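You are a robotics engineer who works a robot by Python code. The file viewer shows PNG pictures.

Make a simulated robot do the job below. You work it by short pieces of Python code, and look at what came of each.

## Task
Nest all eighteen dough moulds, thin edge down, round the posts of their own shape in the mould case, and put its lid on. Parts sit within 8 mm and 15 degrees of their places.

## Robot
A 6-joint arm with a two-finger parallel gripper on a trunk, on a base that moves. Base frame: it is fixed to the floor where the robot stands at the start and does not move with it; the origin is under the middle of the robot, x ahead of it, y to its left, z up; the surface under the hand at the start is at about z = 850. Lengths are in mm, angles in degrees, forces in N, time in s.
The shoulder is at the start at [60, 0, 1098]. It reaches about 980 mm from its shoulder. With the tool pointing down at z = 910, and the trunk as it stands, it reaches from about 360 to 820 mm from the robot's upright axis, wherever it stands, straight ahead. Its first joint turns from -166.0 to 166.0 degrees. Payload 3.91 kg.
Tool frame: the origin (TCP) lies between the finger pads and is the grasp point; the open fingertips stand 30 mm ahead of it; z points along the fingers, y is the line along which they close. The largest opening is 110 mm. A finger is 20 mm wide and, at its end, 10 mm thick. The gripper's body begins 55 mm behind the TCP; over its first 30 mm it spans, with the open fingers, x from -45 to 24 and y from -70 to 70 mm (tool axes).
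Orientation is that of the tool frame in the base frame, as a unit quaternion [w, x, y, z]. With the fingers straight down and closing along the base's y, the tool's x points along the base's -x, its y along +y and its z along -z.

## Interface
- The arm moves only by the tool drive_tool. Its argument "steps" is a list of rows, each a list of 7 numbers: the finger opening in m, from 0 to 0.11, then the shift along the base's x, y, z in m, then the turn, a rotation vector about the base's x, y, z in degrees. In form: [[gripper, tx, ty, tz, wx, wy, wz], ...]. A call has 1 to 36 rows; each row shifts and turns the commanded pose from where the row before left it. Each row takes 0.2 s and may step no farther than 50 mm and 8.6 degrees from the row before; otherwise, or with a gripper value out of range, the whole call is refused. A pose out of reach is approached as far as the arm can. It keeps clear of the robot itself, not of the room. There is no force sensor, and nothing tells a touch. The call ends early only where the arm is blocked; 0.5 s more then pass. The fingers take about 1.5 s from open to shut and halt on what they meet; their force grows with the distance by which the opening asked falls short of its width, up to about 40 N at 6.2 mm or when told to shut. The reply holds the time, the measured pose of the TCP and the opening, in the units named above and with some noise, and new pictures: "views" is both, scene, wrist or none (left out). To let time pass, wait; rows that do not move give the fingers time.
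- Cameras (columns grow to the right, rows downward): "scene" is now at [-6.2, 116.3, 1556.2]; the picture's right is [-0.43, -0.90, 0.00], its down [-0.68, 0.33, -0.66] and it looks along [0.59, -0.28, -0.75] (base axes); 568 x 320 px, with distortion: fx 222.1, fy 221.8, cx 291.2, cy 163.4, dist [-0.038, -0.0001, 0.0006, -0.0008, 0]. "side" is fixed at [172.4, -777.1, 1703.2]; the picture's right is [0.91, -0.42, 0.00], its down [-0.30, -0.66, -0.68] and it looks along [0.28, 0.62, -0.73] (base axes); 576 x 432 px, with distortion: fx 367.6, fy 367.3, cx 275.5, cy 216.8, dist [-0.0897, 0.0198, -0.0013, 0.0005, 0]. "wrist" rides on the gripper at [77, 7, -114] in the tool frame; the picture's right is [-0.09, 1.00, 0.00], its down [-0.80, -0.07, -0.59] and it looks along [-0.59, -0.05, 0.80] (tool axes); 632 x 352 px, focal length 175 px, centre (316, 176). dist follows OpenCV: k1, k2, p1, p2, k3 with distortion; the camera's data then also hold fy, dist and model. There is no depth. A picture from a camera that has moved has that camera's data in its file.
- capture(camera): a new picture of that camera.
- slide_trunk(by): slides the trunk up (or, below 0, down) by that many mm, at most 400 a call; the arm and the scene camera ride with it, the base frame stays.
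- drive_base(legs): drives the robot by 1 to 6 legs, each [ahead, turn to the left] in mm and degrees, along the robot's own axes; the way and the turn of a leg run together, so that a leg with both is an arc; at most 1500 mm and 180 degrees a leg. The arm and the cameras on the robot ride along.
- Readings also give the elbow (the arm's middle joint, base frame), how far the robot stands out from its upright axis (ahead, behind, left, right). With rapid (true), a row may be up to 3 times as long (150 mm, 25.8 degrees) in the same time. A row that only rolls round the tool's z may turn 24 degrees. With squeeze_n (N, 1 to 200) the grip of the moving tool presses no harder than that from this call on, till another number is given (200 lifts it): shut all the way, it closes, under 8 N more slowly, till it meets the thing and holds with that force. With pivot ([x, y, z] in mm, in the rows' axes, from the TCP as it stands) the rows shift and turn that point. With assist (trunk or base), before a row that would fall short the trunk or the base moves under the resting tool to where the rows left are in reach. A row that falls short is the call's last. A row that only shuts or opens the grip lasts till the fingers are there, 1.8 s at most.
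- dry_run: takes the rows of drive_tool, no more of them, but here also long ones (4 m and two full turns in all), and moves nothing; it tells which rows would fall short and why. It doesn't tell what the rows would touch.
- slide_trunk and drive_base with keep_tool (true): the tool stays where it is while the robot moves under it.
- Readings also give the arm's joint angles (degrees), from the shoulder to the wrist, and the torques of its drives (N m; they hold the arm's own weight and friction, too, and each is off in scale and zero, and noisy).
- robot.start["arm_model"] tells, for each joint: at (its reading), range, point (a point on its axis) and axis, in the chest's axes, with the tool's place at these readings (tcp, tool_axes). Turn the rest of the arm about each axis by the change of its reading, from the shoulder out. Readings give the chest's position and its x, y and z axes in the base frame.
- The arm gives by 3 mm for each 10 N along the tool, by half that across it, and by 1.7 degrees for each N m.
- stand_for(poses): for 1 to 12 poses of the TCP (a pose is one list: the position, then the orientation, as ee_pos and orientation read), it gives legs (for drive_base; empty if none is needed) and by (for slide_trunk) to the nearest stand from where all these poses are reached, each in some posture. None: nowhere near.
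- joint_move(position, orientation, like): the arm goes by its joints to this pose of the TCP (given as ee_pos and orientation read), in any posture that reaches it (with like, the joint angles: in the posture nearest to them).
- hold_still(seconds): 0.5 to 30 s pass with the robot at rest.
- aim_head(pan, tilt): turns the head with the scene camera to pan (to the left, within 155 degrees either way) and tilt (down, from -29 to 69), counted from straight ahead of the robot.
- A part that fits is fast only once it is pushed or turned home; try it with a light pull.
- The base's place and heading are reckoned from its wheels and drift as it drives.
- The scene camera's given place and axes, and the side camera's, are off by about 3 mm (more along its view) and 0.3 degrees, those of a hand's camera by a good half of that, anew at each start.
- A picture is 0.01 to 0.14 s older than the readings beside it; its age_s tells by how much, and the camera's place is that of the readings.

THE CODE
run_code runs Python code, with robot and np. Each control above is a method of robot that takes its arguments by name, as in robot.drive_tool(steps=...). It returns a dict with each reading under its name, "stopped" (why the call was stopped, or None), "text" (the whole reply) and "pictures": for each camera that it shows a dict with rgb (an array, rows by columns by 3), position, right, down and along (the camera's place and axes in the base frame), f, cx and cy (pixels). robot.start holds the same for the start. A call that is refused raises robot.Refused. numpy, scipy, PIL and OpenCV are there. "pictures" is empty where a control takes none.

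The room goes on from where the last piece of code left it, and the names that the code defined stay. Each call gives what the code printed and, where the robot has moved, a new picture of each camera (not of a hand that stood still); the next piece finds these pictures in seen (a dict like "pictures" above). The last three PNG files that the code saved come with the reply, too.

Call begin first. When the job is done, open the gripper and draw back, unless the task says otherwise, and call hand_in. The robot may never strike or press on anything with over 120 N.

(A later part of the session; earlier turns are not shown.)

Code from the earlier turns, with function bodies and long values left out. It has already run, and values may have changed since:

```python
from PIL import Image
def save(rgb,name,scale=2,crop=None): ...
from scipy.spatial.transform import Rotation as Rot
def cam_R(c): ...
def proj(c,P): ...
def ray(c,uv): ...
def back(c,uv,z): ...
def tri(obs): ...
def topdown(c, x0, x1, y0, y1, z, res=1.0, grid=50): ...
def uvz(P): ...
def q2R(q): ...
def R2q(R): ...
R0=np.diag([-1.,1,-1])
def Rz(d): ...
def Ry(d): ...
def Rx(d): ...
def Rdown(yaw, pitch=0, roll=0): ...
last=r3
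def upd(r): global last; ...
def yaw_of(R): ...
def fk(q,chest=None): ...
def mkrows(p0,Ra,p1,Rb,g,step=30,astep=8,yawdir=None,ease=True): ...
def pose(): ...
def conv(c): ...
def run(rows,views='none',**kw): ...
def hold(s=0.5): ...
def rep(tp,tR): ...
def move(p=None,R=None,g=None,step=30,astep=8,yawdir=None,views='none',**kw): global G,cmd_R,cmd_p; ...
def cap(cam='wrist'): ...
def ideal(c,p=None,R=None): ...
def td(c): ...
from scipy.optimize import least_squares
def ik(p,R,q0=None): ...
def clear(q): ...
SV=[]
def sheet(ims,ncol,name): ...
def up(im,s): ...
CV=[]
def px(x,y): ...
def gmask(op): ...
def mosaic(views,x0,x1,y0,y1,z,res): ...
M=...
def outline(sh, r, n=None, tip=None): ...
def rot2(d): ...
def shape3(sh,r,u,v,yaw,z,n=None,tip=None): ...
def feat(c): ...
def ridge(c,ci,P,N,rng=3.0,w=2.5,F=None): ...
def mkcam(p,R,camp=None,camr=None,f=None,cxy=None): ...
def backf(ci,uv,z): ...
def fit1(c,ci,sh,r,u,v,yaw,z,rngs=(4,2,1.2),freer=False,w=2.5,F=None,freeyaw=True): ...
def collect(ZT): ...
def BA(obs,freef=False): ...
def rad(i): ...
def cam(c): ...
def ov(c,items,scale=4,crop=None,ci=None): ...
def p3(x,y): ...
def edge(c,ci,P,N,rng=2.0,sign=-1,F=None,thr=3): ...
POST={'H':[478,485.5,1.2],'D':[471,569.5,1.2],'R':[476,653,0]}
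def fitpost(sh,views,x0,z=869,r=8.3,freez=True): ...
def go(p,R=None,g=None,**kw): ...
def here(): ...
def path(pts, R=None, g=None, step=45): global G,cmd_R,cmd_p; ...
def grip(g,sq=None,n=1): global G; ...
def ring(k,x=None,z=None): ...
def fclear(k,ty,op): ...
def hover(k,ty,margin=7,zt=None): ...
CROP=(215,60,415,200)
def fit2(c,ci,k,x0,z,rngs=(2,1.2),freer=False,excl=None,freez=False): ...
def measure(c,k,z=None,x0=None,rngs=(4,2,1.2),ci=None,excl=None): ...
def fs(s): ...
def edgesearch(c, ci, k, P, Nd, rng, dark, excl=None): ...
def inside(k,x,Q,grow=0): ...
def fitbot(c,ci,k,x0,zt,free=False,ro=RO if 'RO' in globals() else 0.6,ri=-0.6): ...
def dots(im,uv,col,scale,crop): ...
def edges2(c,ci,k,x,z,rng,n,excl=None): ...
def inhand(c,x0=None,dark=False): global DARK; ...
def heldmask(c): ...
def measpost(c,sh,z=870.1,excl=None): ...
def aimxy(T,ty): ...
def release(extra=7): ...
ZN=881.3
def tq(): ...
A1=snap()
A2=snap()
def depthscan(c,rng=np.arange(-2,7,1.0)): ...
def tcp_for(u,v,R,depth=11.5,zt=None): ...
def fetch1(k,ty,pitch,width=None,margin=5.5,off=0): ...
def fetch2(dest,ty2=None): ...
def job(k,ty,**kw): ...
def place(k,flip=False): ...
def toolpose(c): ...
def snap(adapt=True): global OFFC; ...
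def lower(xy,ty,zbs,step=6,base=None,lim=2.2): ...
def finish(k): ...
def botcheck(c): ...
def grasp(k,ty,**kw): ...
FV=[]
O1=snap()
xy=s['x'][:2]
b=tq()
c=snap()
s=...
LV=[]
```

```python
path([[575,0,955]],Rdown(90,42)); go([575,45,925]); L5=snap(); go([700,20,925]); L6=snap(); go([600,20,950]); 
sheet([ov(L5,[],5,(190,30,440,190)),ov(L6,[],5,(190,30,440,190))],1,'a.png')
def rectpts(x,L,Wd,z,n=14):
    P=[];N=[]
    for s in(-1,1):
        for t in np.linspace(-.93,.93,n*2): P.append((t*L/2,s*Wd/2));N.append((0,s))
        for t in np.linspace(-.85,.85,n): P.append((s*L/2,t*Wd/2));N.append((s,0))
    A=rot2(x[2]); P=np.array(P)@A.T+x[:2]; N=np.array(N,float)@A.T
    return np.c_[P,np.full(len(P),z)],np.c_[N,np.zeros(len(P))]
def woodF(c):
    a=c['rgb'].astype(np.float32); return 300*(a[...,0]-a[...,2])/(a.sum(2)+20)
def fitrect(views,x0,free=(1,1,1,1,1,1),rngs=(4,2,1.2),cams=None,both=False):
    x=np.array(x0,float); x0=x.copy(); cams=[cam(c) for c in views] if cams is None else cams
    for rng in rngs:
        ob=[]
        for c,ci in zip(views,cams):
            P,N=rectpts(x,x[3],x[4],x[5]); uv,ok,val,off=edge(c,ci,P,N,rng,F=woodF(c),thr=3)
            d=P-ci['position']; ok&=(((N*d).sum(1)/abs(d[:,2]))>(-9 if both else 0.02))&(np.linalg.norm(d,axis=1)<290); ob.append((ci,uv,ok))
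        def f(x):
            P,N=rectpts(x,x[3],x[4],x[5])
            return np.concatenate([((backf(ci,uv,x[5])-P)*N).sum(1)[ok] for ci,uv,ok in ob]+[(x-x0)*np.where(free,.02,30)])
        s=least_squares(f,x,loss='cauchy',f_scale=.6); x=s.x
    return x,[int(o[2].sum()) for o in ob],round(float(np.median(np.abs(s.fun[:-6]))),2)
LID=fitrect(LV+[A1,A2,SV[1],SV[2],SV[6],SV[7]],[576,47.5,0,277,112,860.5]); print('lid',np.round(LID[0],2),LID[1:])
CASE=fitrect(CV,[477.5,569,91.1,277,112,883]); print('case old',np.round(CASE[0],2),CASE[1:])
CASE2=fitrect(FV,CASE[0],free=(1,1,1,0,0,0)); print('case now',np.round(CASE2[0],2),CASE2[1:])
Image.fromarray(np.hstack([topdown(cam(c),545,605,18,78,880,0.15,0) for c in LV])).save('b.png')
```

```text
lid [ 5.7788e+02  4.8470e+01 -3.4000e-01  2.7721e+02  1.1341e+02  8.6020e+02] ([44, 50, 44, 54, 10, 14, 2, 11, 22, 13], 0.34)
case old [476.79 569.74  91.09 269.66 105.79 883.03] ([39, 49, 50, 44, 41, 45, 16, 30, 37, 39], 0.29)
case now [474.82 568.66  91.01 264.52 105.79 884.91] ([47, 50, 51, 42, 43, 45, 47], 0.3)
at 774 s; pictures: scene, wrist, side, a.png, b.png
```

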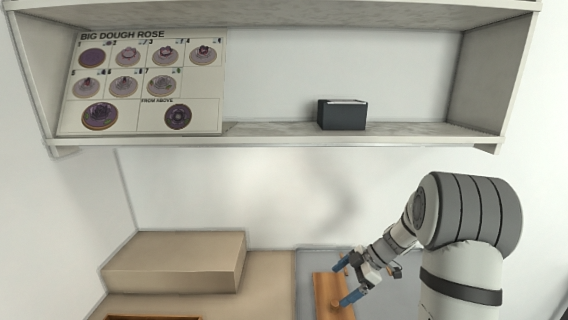

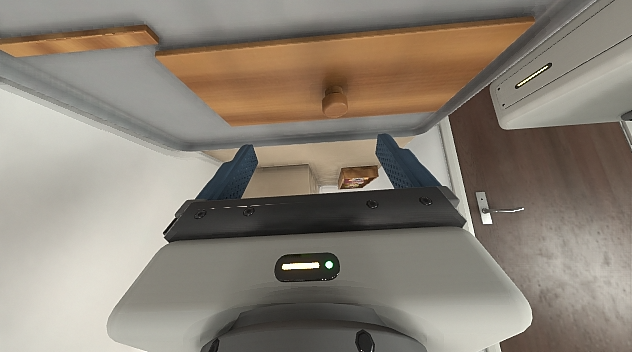

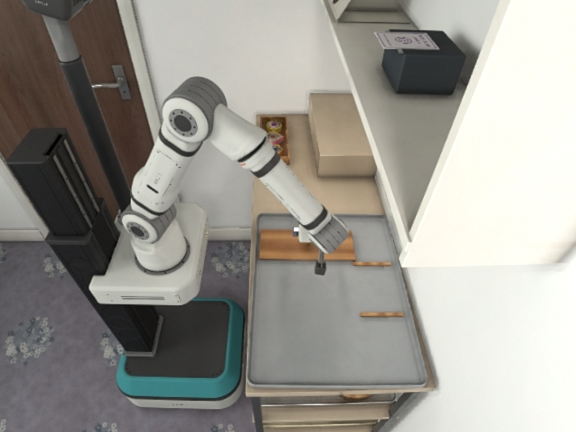

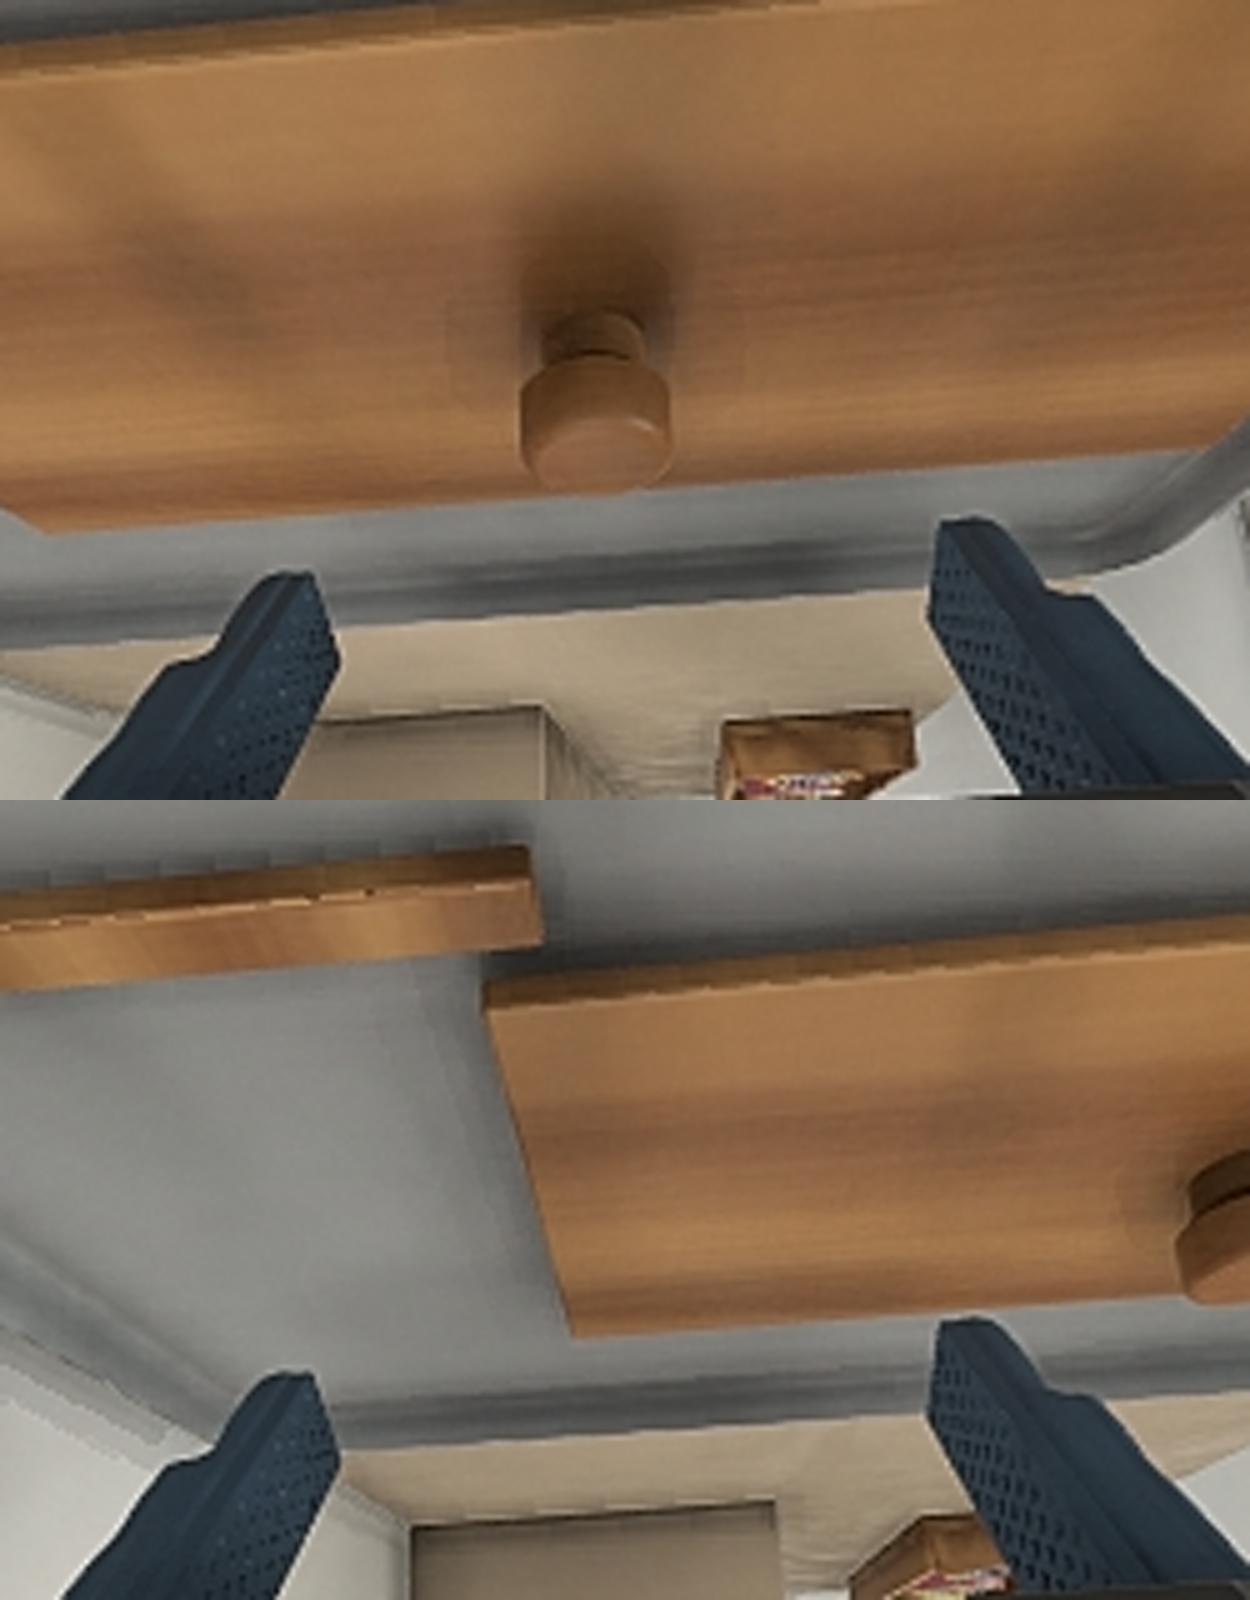

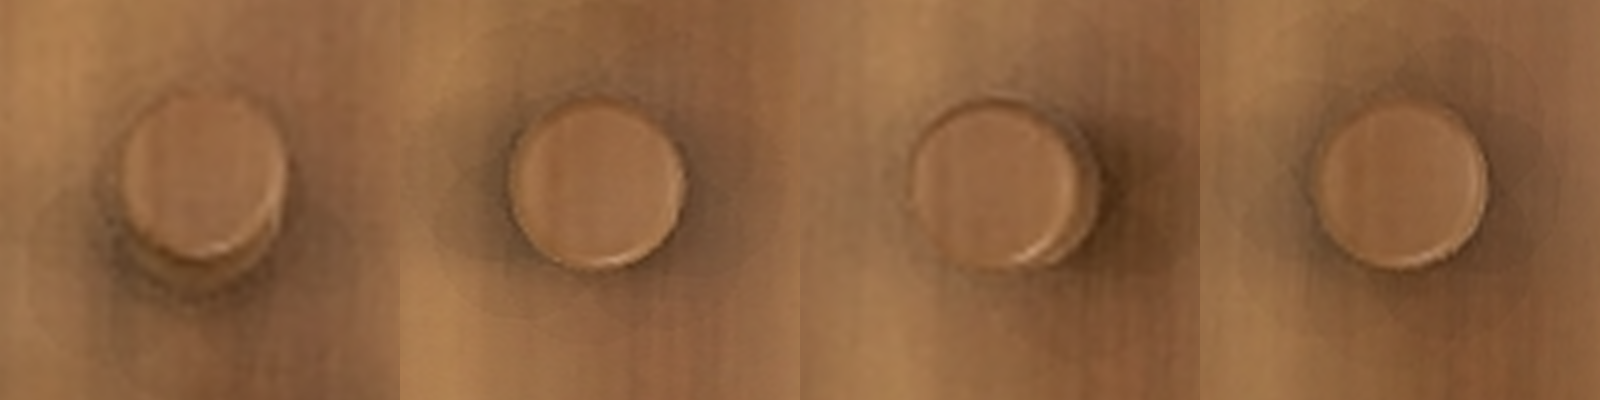

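```python
def fitinner(views,x0,free=(1,1,1,1,1,1),rngs=(3,2,1.2),excl=None):
    x=np.array(x0,float); x0=x.copy(); cams=[cam(c) for c in views]
    for rng in rngs:
        ob=[]
        for c,ci in zip(views,cams):
            P,N=rectpts(x,x[3],x[4],x[5]); uv,ok,val,off=edge(c,ci,P,N,rng,sign=1,thr=4)
            d=P-ci['position']; ok&=(np.linalg.norm(d,axis=1)<260); ob.append((ci,uv,ok))
        def f(x):
            P,N=rectpts(x,x[3],x[4],x[5])
            return np.concatenate([((backf(ci,uv,x[5])-P)*N).sum(1)[ok] for ci,uv,ok in ob])
        fi=np.where(free)[0]
        def g(y): z=x.copy(); z[fi]=y; return f(z)
        s=least_squares(g,x[fi],loss='cauchy',f_scale=.6); x[fi]=s.x
    return x,[int(o[2].sum()) for o in ob],round(float(np.median(np.abs(s.fun))),2)
CI=fitinner(CV,[477.3,569,91.1,265,100,884.5]); print(np.round(CI[0],2),CI[1:])
CI2=fitinner(FV+[O1],CI[0]); print(np.round(CI2[0],2),CI2[1:])
x=CI2[0]
its=[(rectpts(x,x[3],x[4],x[5])[0],(255,0,0)),(rectpts(x,x[3]+12,x[4]+12,x[5])[0],(0,255,255))]
sheet([ov(FV[4],its),ov(FV[1],its)],1,'a.png')
def circ(x,y,z,r): a=np.linspace(0,2*np.pi,40); return np.c_[x+r*np.cos(a),y+r*np.sin(a),np.full(40,z)]
Image.fromarray(ov(L5,[(circ(577.3,48.1,882,11.5),(255,0,0)),(circ(577.3,48.1,871,13),(0,255,0)),(circ(577.3,48.1,860.3,9),(0,255,255))],12,(275,80,345,140))).save('b.png')
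```

```text
[479.29 569.86  91.13 268.64 100.22 883.75] ([35, 50, 35, 72, 41, 46, 29, 42, 35, 39], 0.29)
[477.43 568.9   90.96 264.77 100.35 885.02] ([40, 50, 37, 56, 70, 56, 40, 50], 0.21)
at 774 s; pictures: a.png, b.png
```

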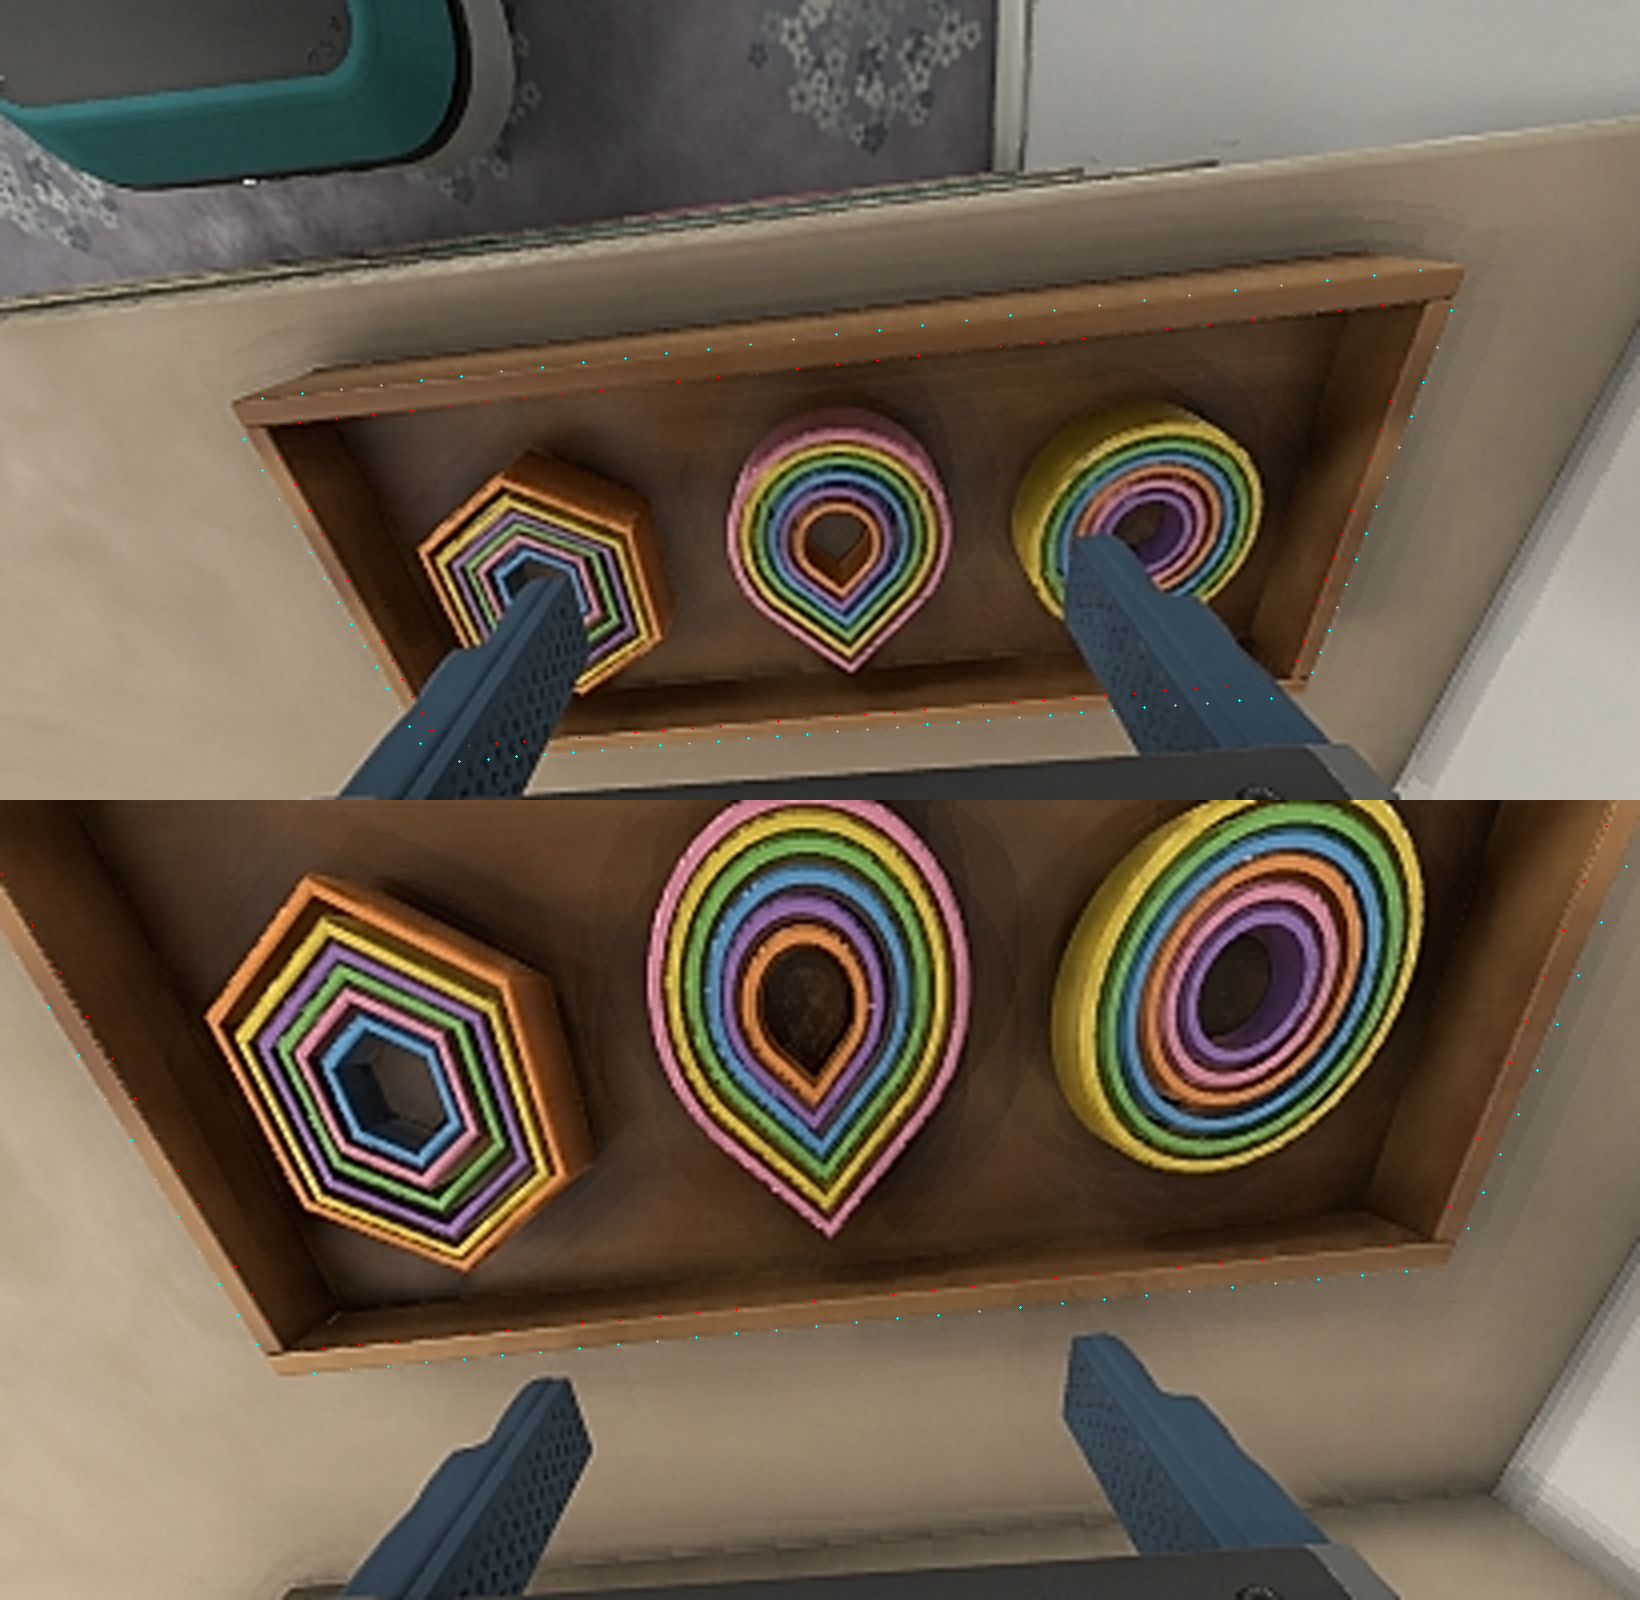

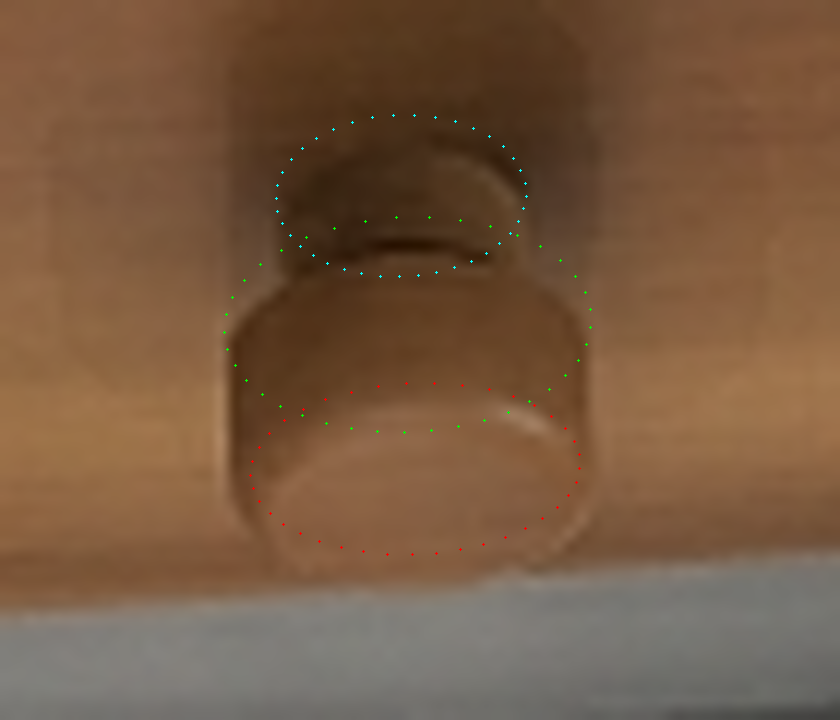

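```python
path([[600,48,965]],Rdown(45,0)); path([[577.3,48.1,955]],Rdown(0),45); path([[577.3,48.1,945]],Rdown(-90.3),45)
go([577.3,48.1,925]); c=snap()
Lx=fitrect([c],LID[0],free=(1,1,1,0,0,0),both=True); print(np.round(Lx[0],2),Lx[1:])
im0=ov(c,[(circ(577.3,48.1,884,11.5),(255,0,0))],4,CROP)
b=tq(); go([577.5,48.2,895.5],step=8); K0=snap(); print('dtq',tq()-b); b=tq()
print(grip(0,40),grip(0,40,2)); K1=cap(); ZG=0.5*(toolpose(K0)[0][2]+toolpose(K1)[0][2]); print('ZG',ZG)
go([577.5,48.2,905],step=3); K2=snap(); print('dtq',tq()-b,last['opening'])
sheet([ov(c,[],2,(0,0,632,200)) for c in (K0,K1,K2)],1,'a.png'); Image.fromarray(im0).save('b.png')
```

```text
[ 5.7770e+02  4.8300e+01 -5.6000e-01  2.7722e+02  1.1341e+02  8.6020e+02] ([72], 0.19)
dtq -1.2400000000000002
24.8 24.8
ZG 894.9979751891665
dtq 0.11999999999999922 24.8
at 790 s; pictures: scene, wrist, side, a.png, b.png
```

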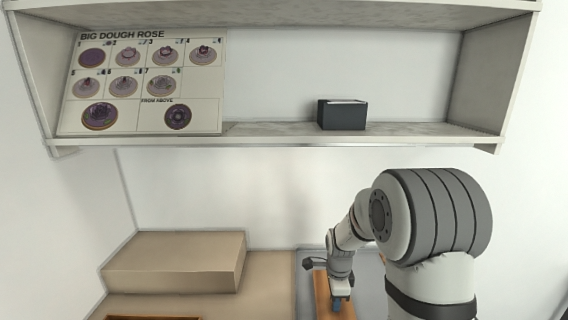

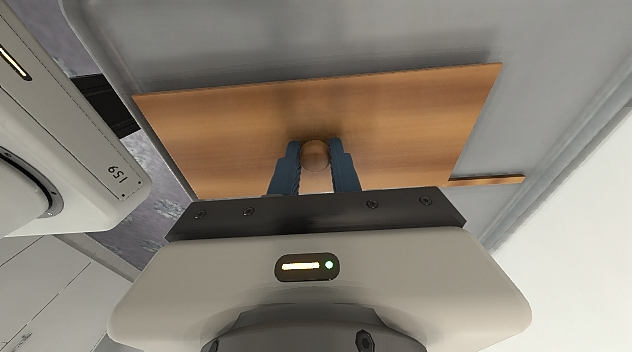

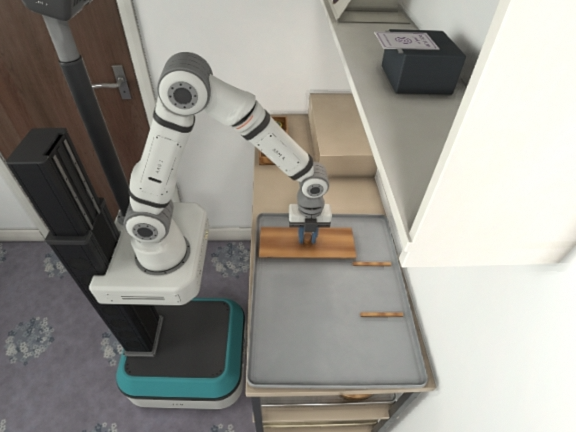

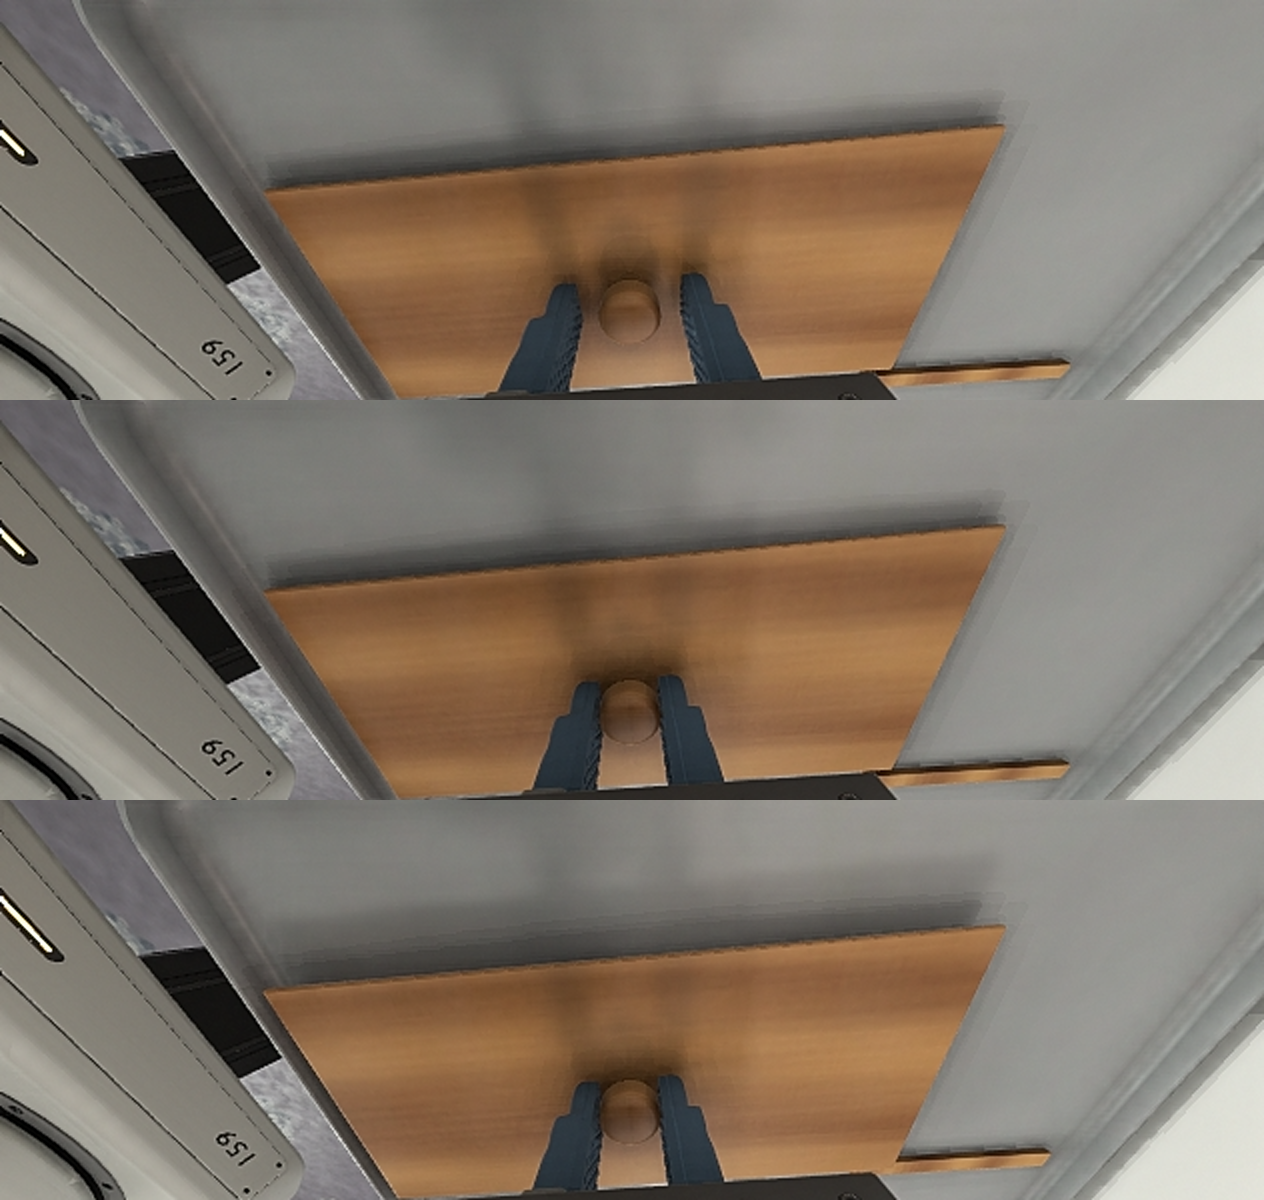

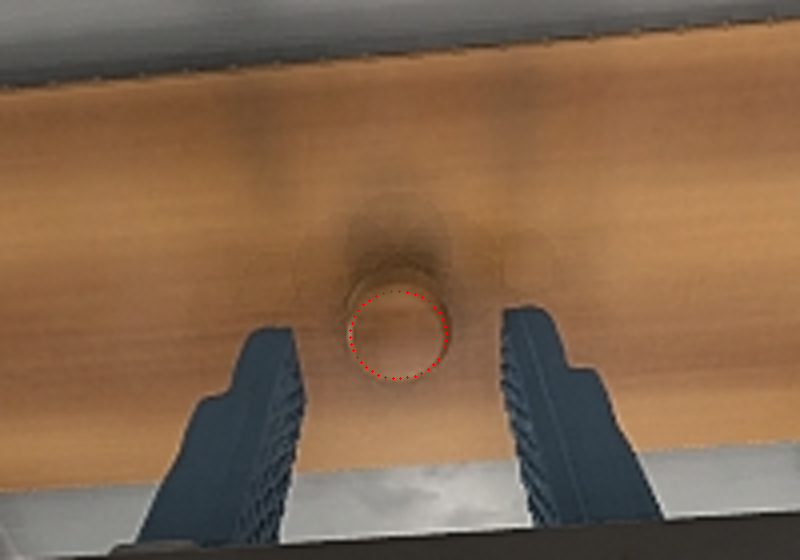

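```python
def lidhand(c,x0):
    ci=mkcam(np.zeros(3),R0); x=np.array(x0,float)
    for rng in(3,1.5,1.0):
        P,N=rectpts(x,x[3],x[4],x[5]); uv,ok,val,off=edge(c,ci,P,N,rng,F=woodF(c),thr=3)
        d=P-ci['position']; t=(N*d).sum(1)/abs(d[:,2]); dz=np.where(t<0,-4.0,0)
        def f(y):
            P,N=rectpts(y,y[3],x[4],x[5]); Q=backf(ci,uv,x[5]+dz); return ((Q-P)*N).sum(1)[ok]
        s=least_squares(f,x[:4],loss='cauchy',f_scale=.4); x[:3]=s.x[:3]
    return x,round(s.x[3],1),int(ok.sum()),round(float(np.median(np.abs(s.fun))),2)
x0=[0,0,90,277,112.4,861-ZG]
for c in (K0,K1,K2):
    o=lidhand(c,x0); print(np.round(o[0][:3],2),o[1:])
go([577.5,48.2,960],step=15); path([[560,70,960]],Rdown(1.2),step=25); K3=snap(); o=lidhand(K3,x0); print(np.round(o[0][:3],2),o[1:],last['opening'])
path([[520,250,960],[477.4,450,955],[477.4,569,950]],step=30); K4=snap(); o=lidhand(K4,x0); print(np.round(o[0][:3],2),o[1:],last['opening'])
sheet([ov(c,[],2,(0,0,632,200)) for c in (K3,K4)],1,'a.png')
```

```text
[-0.34 -0.16 89.46] (np.float64(276.4), 55, 0.12)
[-0.28 -0.17 89.47] (np.float64(276.7), 56, 0.12)
[ 6.000e-02 -1.120e+00  8.956e+01] (np.float64(278.6), 56, 0.13)
[-0.16 -0.24 89.44] (np.float64(276.9), 56, 0.11) 24.8
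[  3.76 414.01  89.74] (np.float64(1363.5), 22, 0.17) 0.1
at 799 s; pictures: scene, wrist, side, a.png
```

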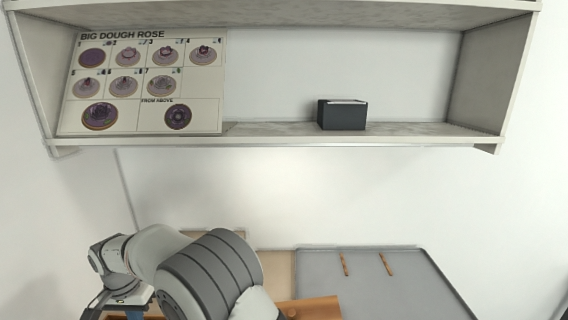

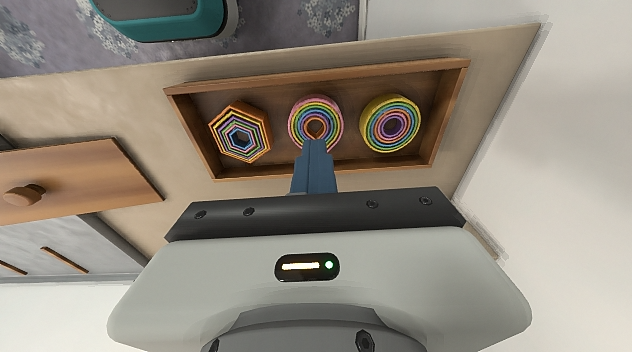

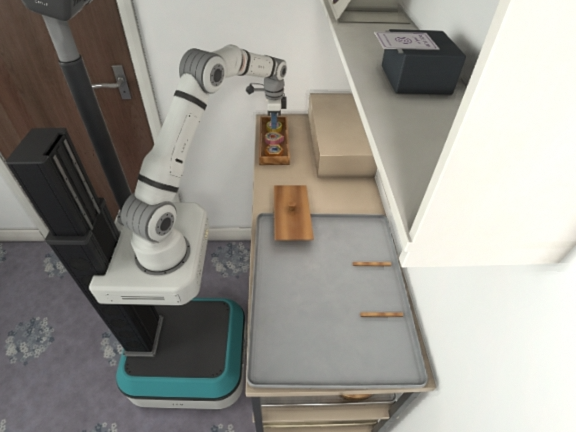

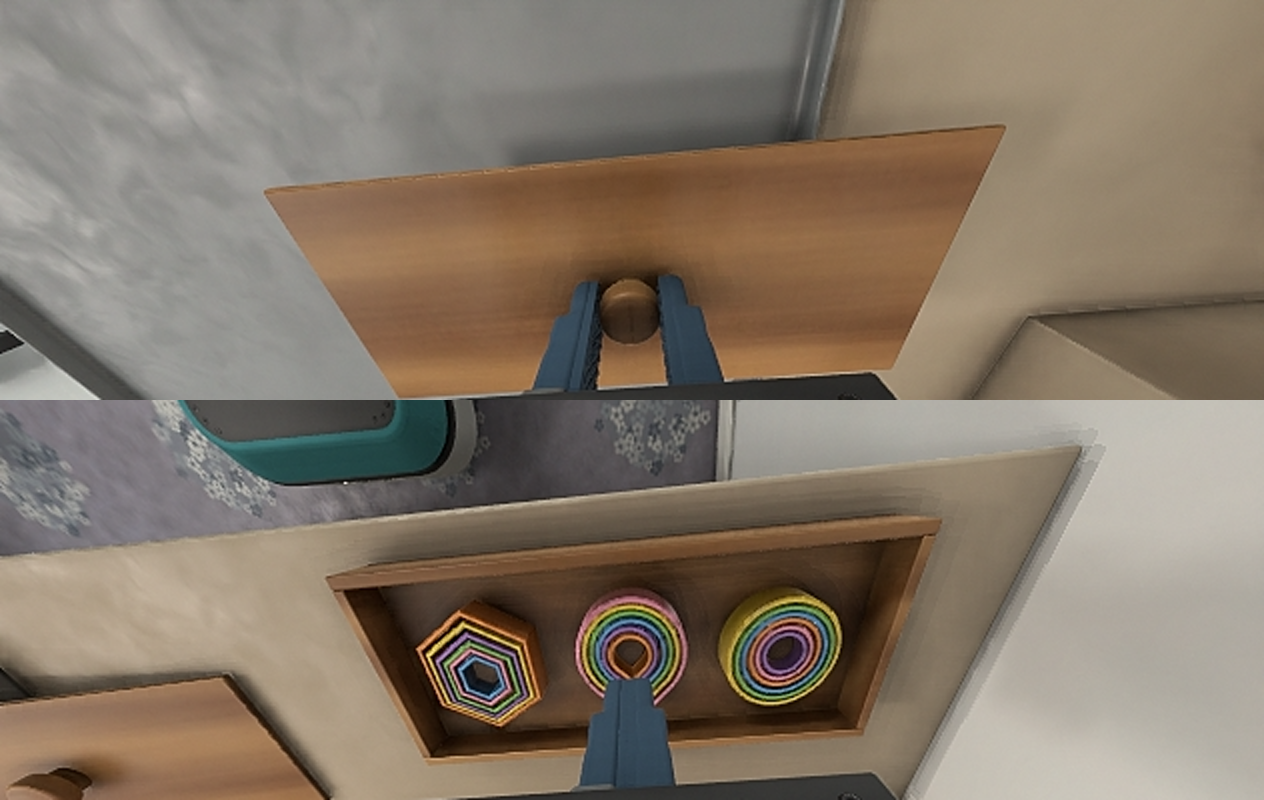

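```python
grip(60,15); path([[500,400,975],[535,180,970]],Rdown(0),110); P1=snap()
go([590,180,960]); P2=snap()
path([[540,200,965]],Rdown(90)); P3=snap()
sheet([ov(c,[],2,(0,0,632,200)) for c in (P1,P2,P3)],1,'a.png')
Image.fromarray(np.hstack([topdown(cam(c),440,640,10,350,868,0.6,50) for c in (P1,P2,P3)])).save('b.png')
```

```text
at 808 s; pictures: scene, wrist, side, a.png, b.png
```

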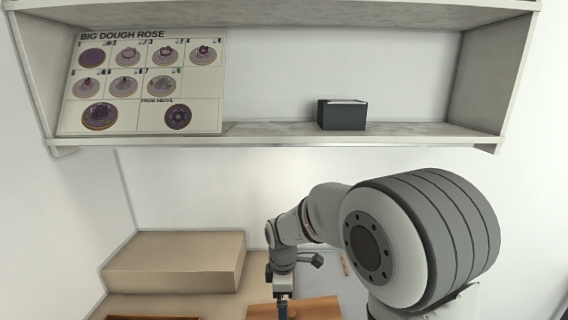

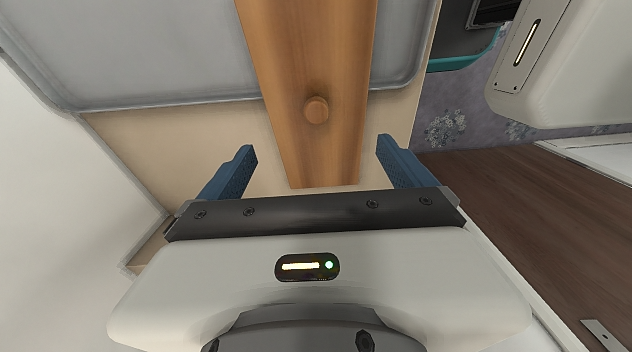

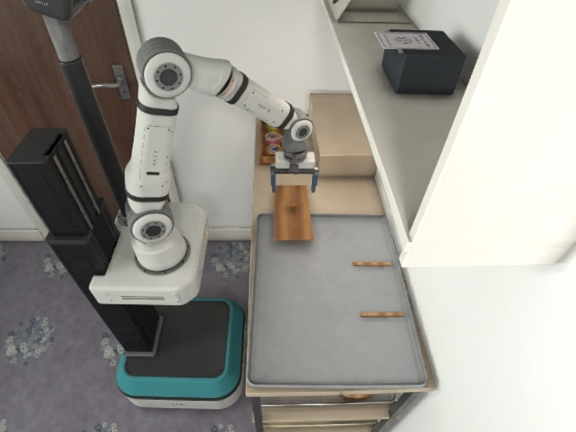

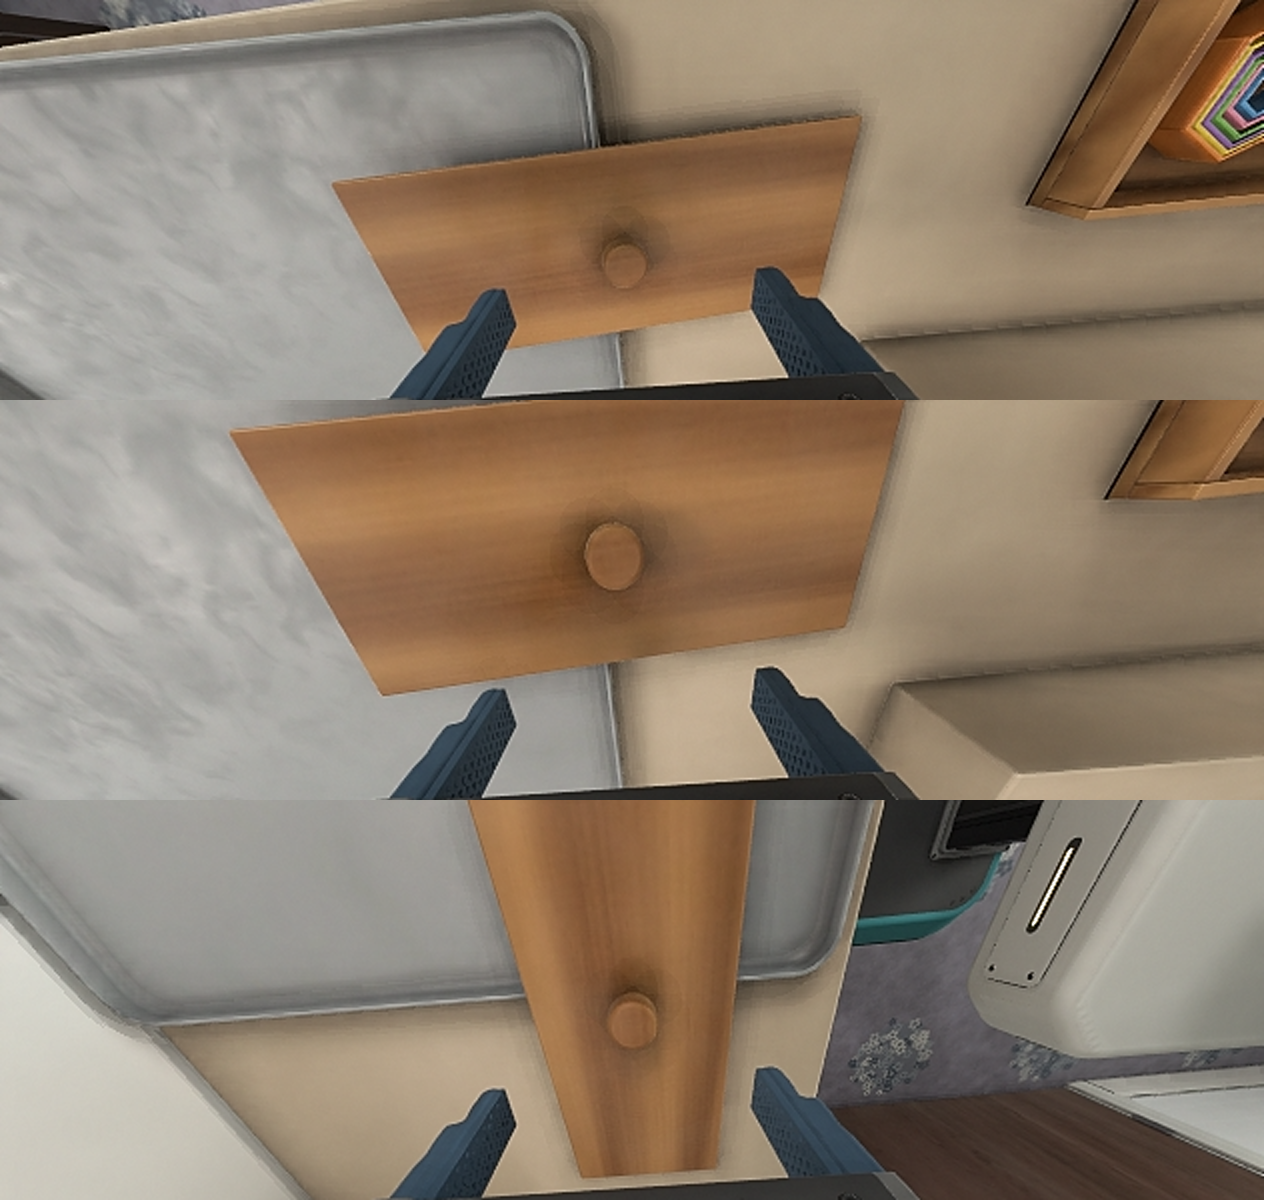

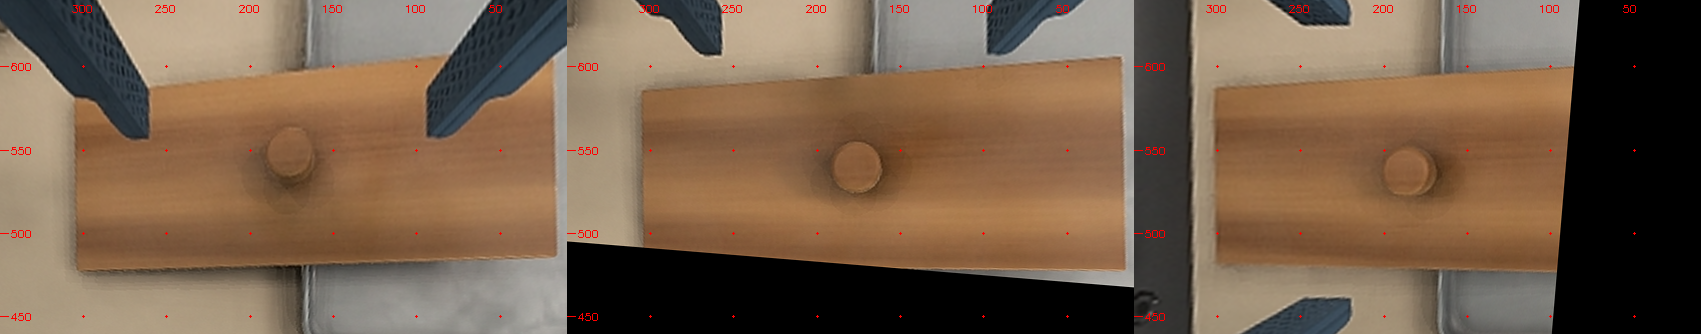

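```python
def pp(x,y): return ((x+.5)/2-.5,(y%400+.5)/2-.5)
a,b_=56.1,138.5
cor=[(P1,pp(332,183),(-a,-b_)),(P1,pp(861,117),(-a,b_)),(P2,pp(230,432),(-a,-b_)),(P2,pp(384,696),(a,-b_)),(P2,pp(846,626),(a,b_)),(P3,pp(580,1177),(a,b_)),(P3,pp(719,1168),(-a,b_))]
def f(x):
    R=Rot.from_rotvec(x[3:],degrees=True).as_matrix()
    return np.concatenate([proj(cam(c),x[:3]+R@np.array([*q,0]))-uv for c,uv,q in cor])
s=least_squares(f,[540,170,874,-6,0,1]); print(np.round(s.x,2),np.round(s.fun,1))
RL=Rot.from_rotvec(s.x[3:],degrees=True).as_matrix(); PL=s.x[:3]
kt=tri([(cam(P1),pp(626,266)),(cam(P2),pp(613,557)),(cam(P3),pp(631,1026))]); print(kt, RL.T@(kt[0]-PL))
print('earlier knob top',tri([(cam(LV[0]),((474+.5)/1.5-.5,(215+.5)/1.5-.5)),(cam(LV[1]),((1412-948+.5)/1.5-.5,(97+.5)/1.5-.5)),(cam(L5),(275+425/12-.5,80+497/12-.5))]))
cr=(285,120,345,180)
sheet([ov(c,[],10,cr) for c in (K1,K2,K3)],3,'a.png')
```

```text
[ 5.3697e+02  1.7543e+02  8.7397e+02 -8.1800e+00  1.8000e-01  8.9000e-01] [-0.2 -0.2  0.7 -1.3  0.2  0.3 -0.4  0.1 -0.8  0.6  0.7  0.3 -1.7 -0.1]
(array([536.60945317, 178.26497498, 897.2795091 ]), [array([-0.3,  0.1]), array([0.7, 0.9]), array([ 0.7, -0.3])]) [-0.4156847  -0.50601491 23.46999303]
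earlier knob top (array([576.61644338,  48.33999309, 883.68272308]), [array([ 0.3, -0.2]), array([-0.4,  0.6]), array([0.2, 0.1])])
at 808 s; pictures: a.png
```

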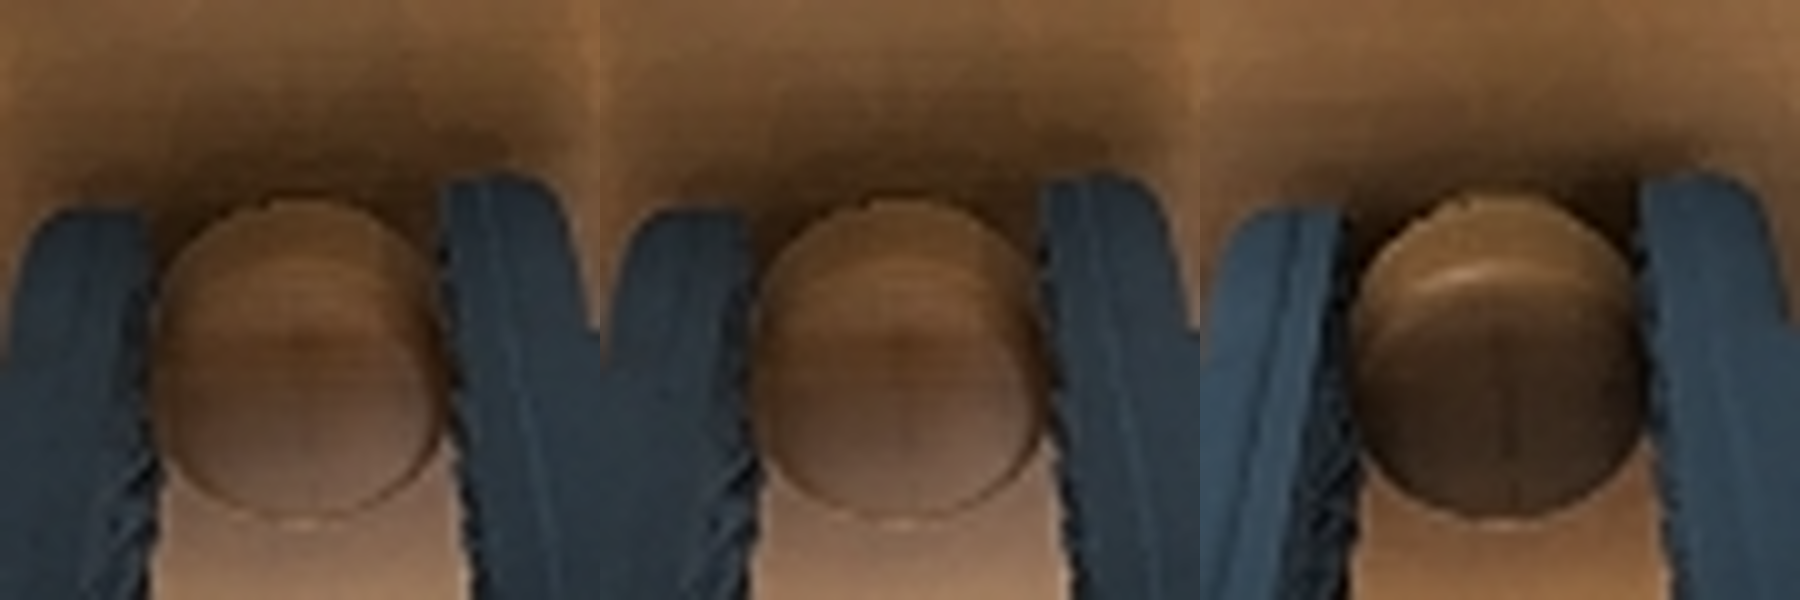

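```python
RT=RL@Rdown(0); PK=PL+RL@np.array([-0.2,-0.2,0])
path([[537,185,965]],Rdown(0),46); go(PK+RL@[0,0,70],RT); c=snap()
im0=ov(c,[((circ(0,0,23.5,11.5))@RL.T+PK,(255,0,0))],4,CROP)
b=tq(); go(PK+RL@[0,0,45],RT,step=10); go(PK+RL@[0,0,33.3],RT,step=5); Q0=snap(); print('dtq',tq()-b)
print(grip(0,20),grip(0,20,2)); Q1=cap()
x0=[0,0,90,277,112.4,-33.3]
def lidrep(c):
    o=lidhand(c,x0); print(np.round(here(),1),np.round(o[0][:3],2),o[1:],last['opening'],tq()); return o
lidrep(Q0); lidrep(Q1)
go(here()+[0,0,4],step=2); Q2=snap(); lidrep(Q2)
go([537,177,913],Rdown(0.9),step=3,astep=1.5); Q3=snap(); lidrep(Q3)
sheet([ov(c,[],2,(0,0,632,200)) for c in (Q1,Q3)],1,'a.png'); Image.fromarray(im0).save('b.png')
```

```text
dtq -0.6500000000000004
25.1 25.1
[536.8 180.  907.3] [ 0.72 -0.49 89.83] (np.float64(278.0), 56, 0.12) 25.1 -14.24
[536.8 180.  907.3] [ 0.63 -0.44 89.04] (np.float64(278.0), 56, 0.14) 25.1 -14.24
[537.  179.8 910.7] [ 0.72 -0.43 88.96] (np.float64(277.9), 56, 0.14) 25.1 -15.61
[537.2 176.9 912.9] [ 0.7  -0.46 89.05] (np.float64(278.1), 56, 0.14) 25.1 -15.28
at 821 s; pictures: scene, wrist, side, a.png, b.png
```

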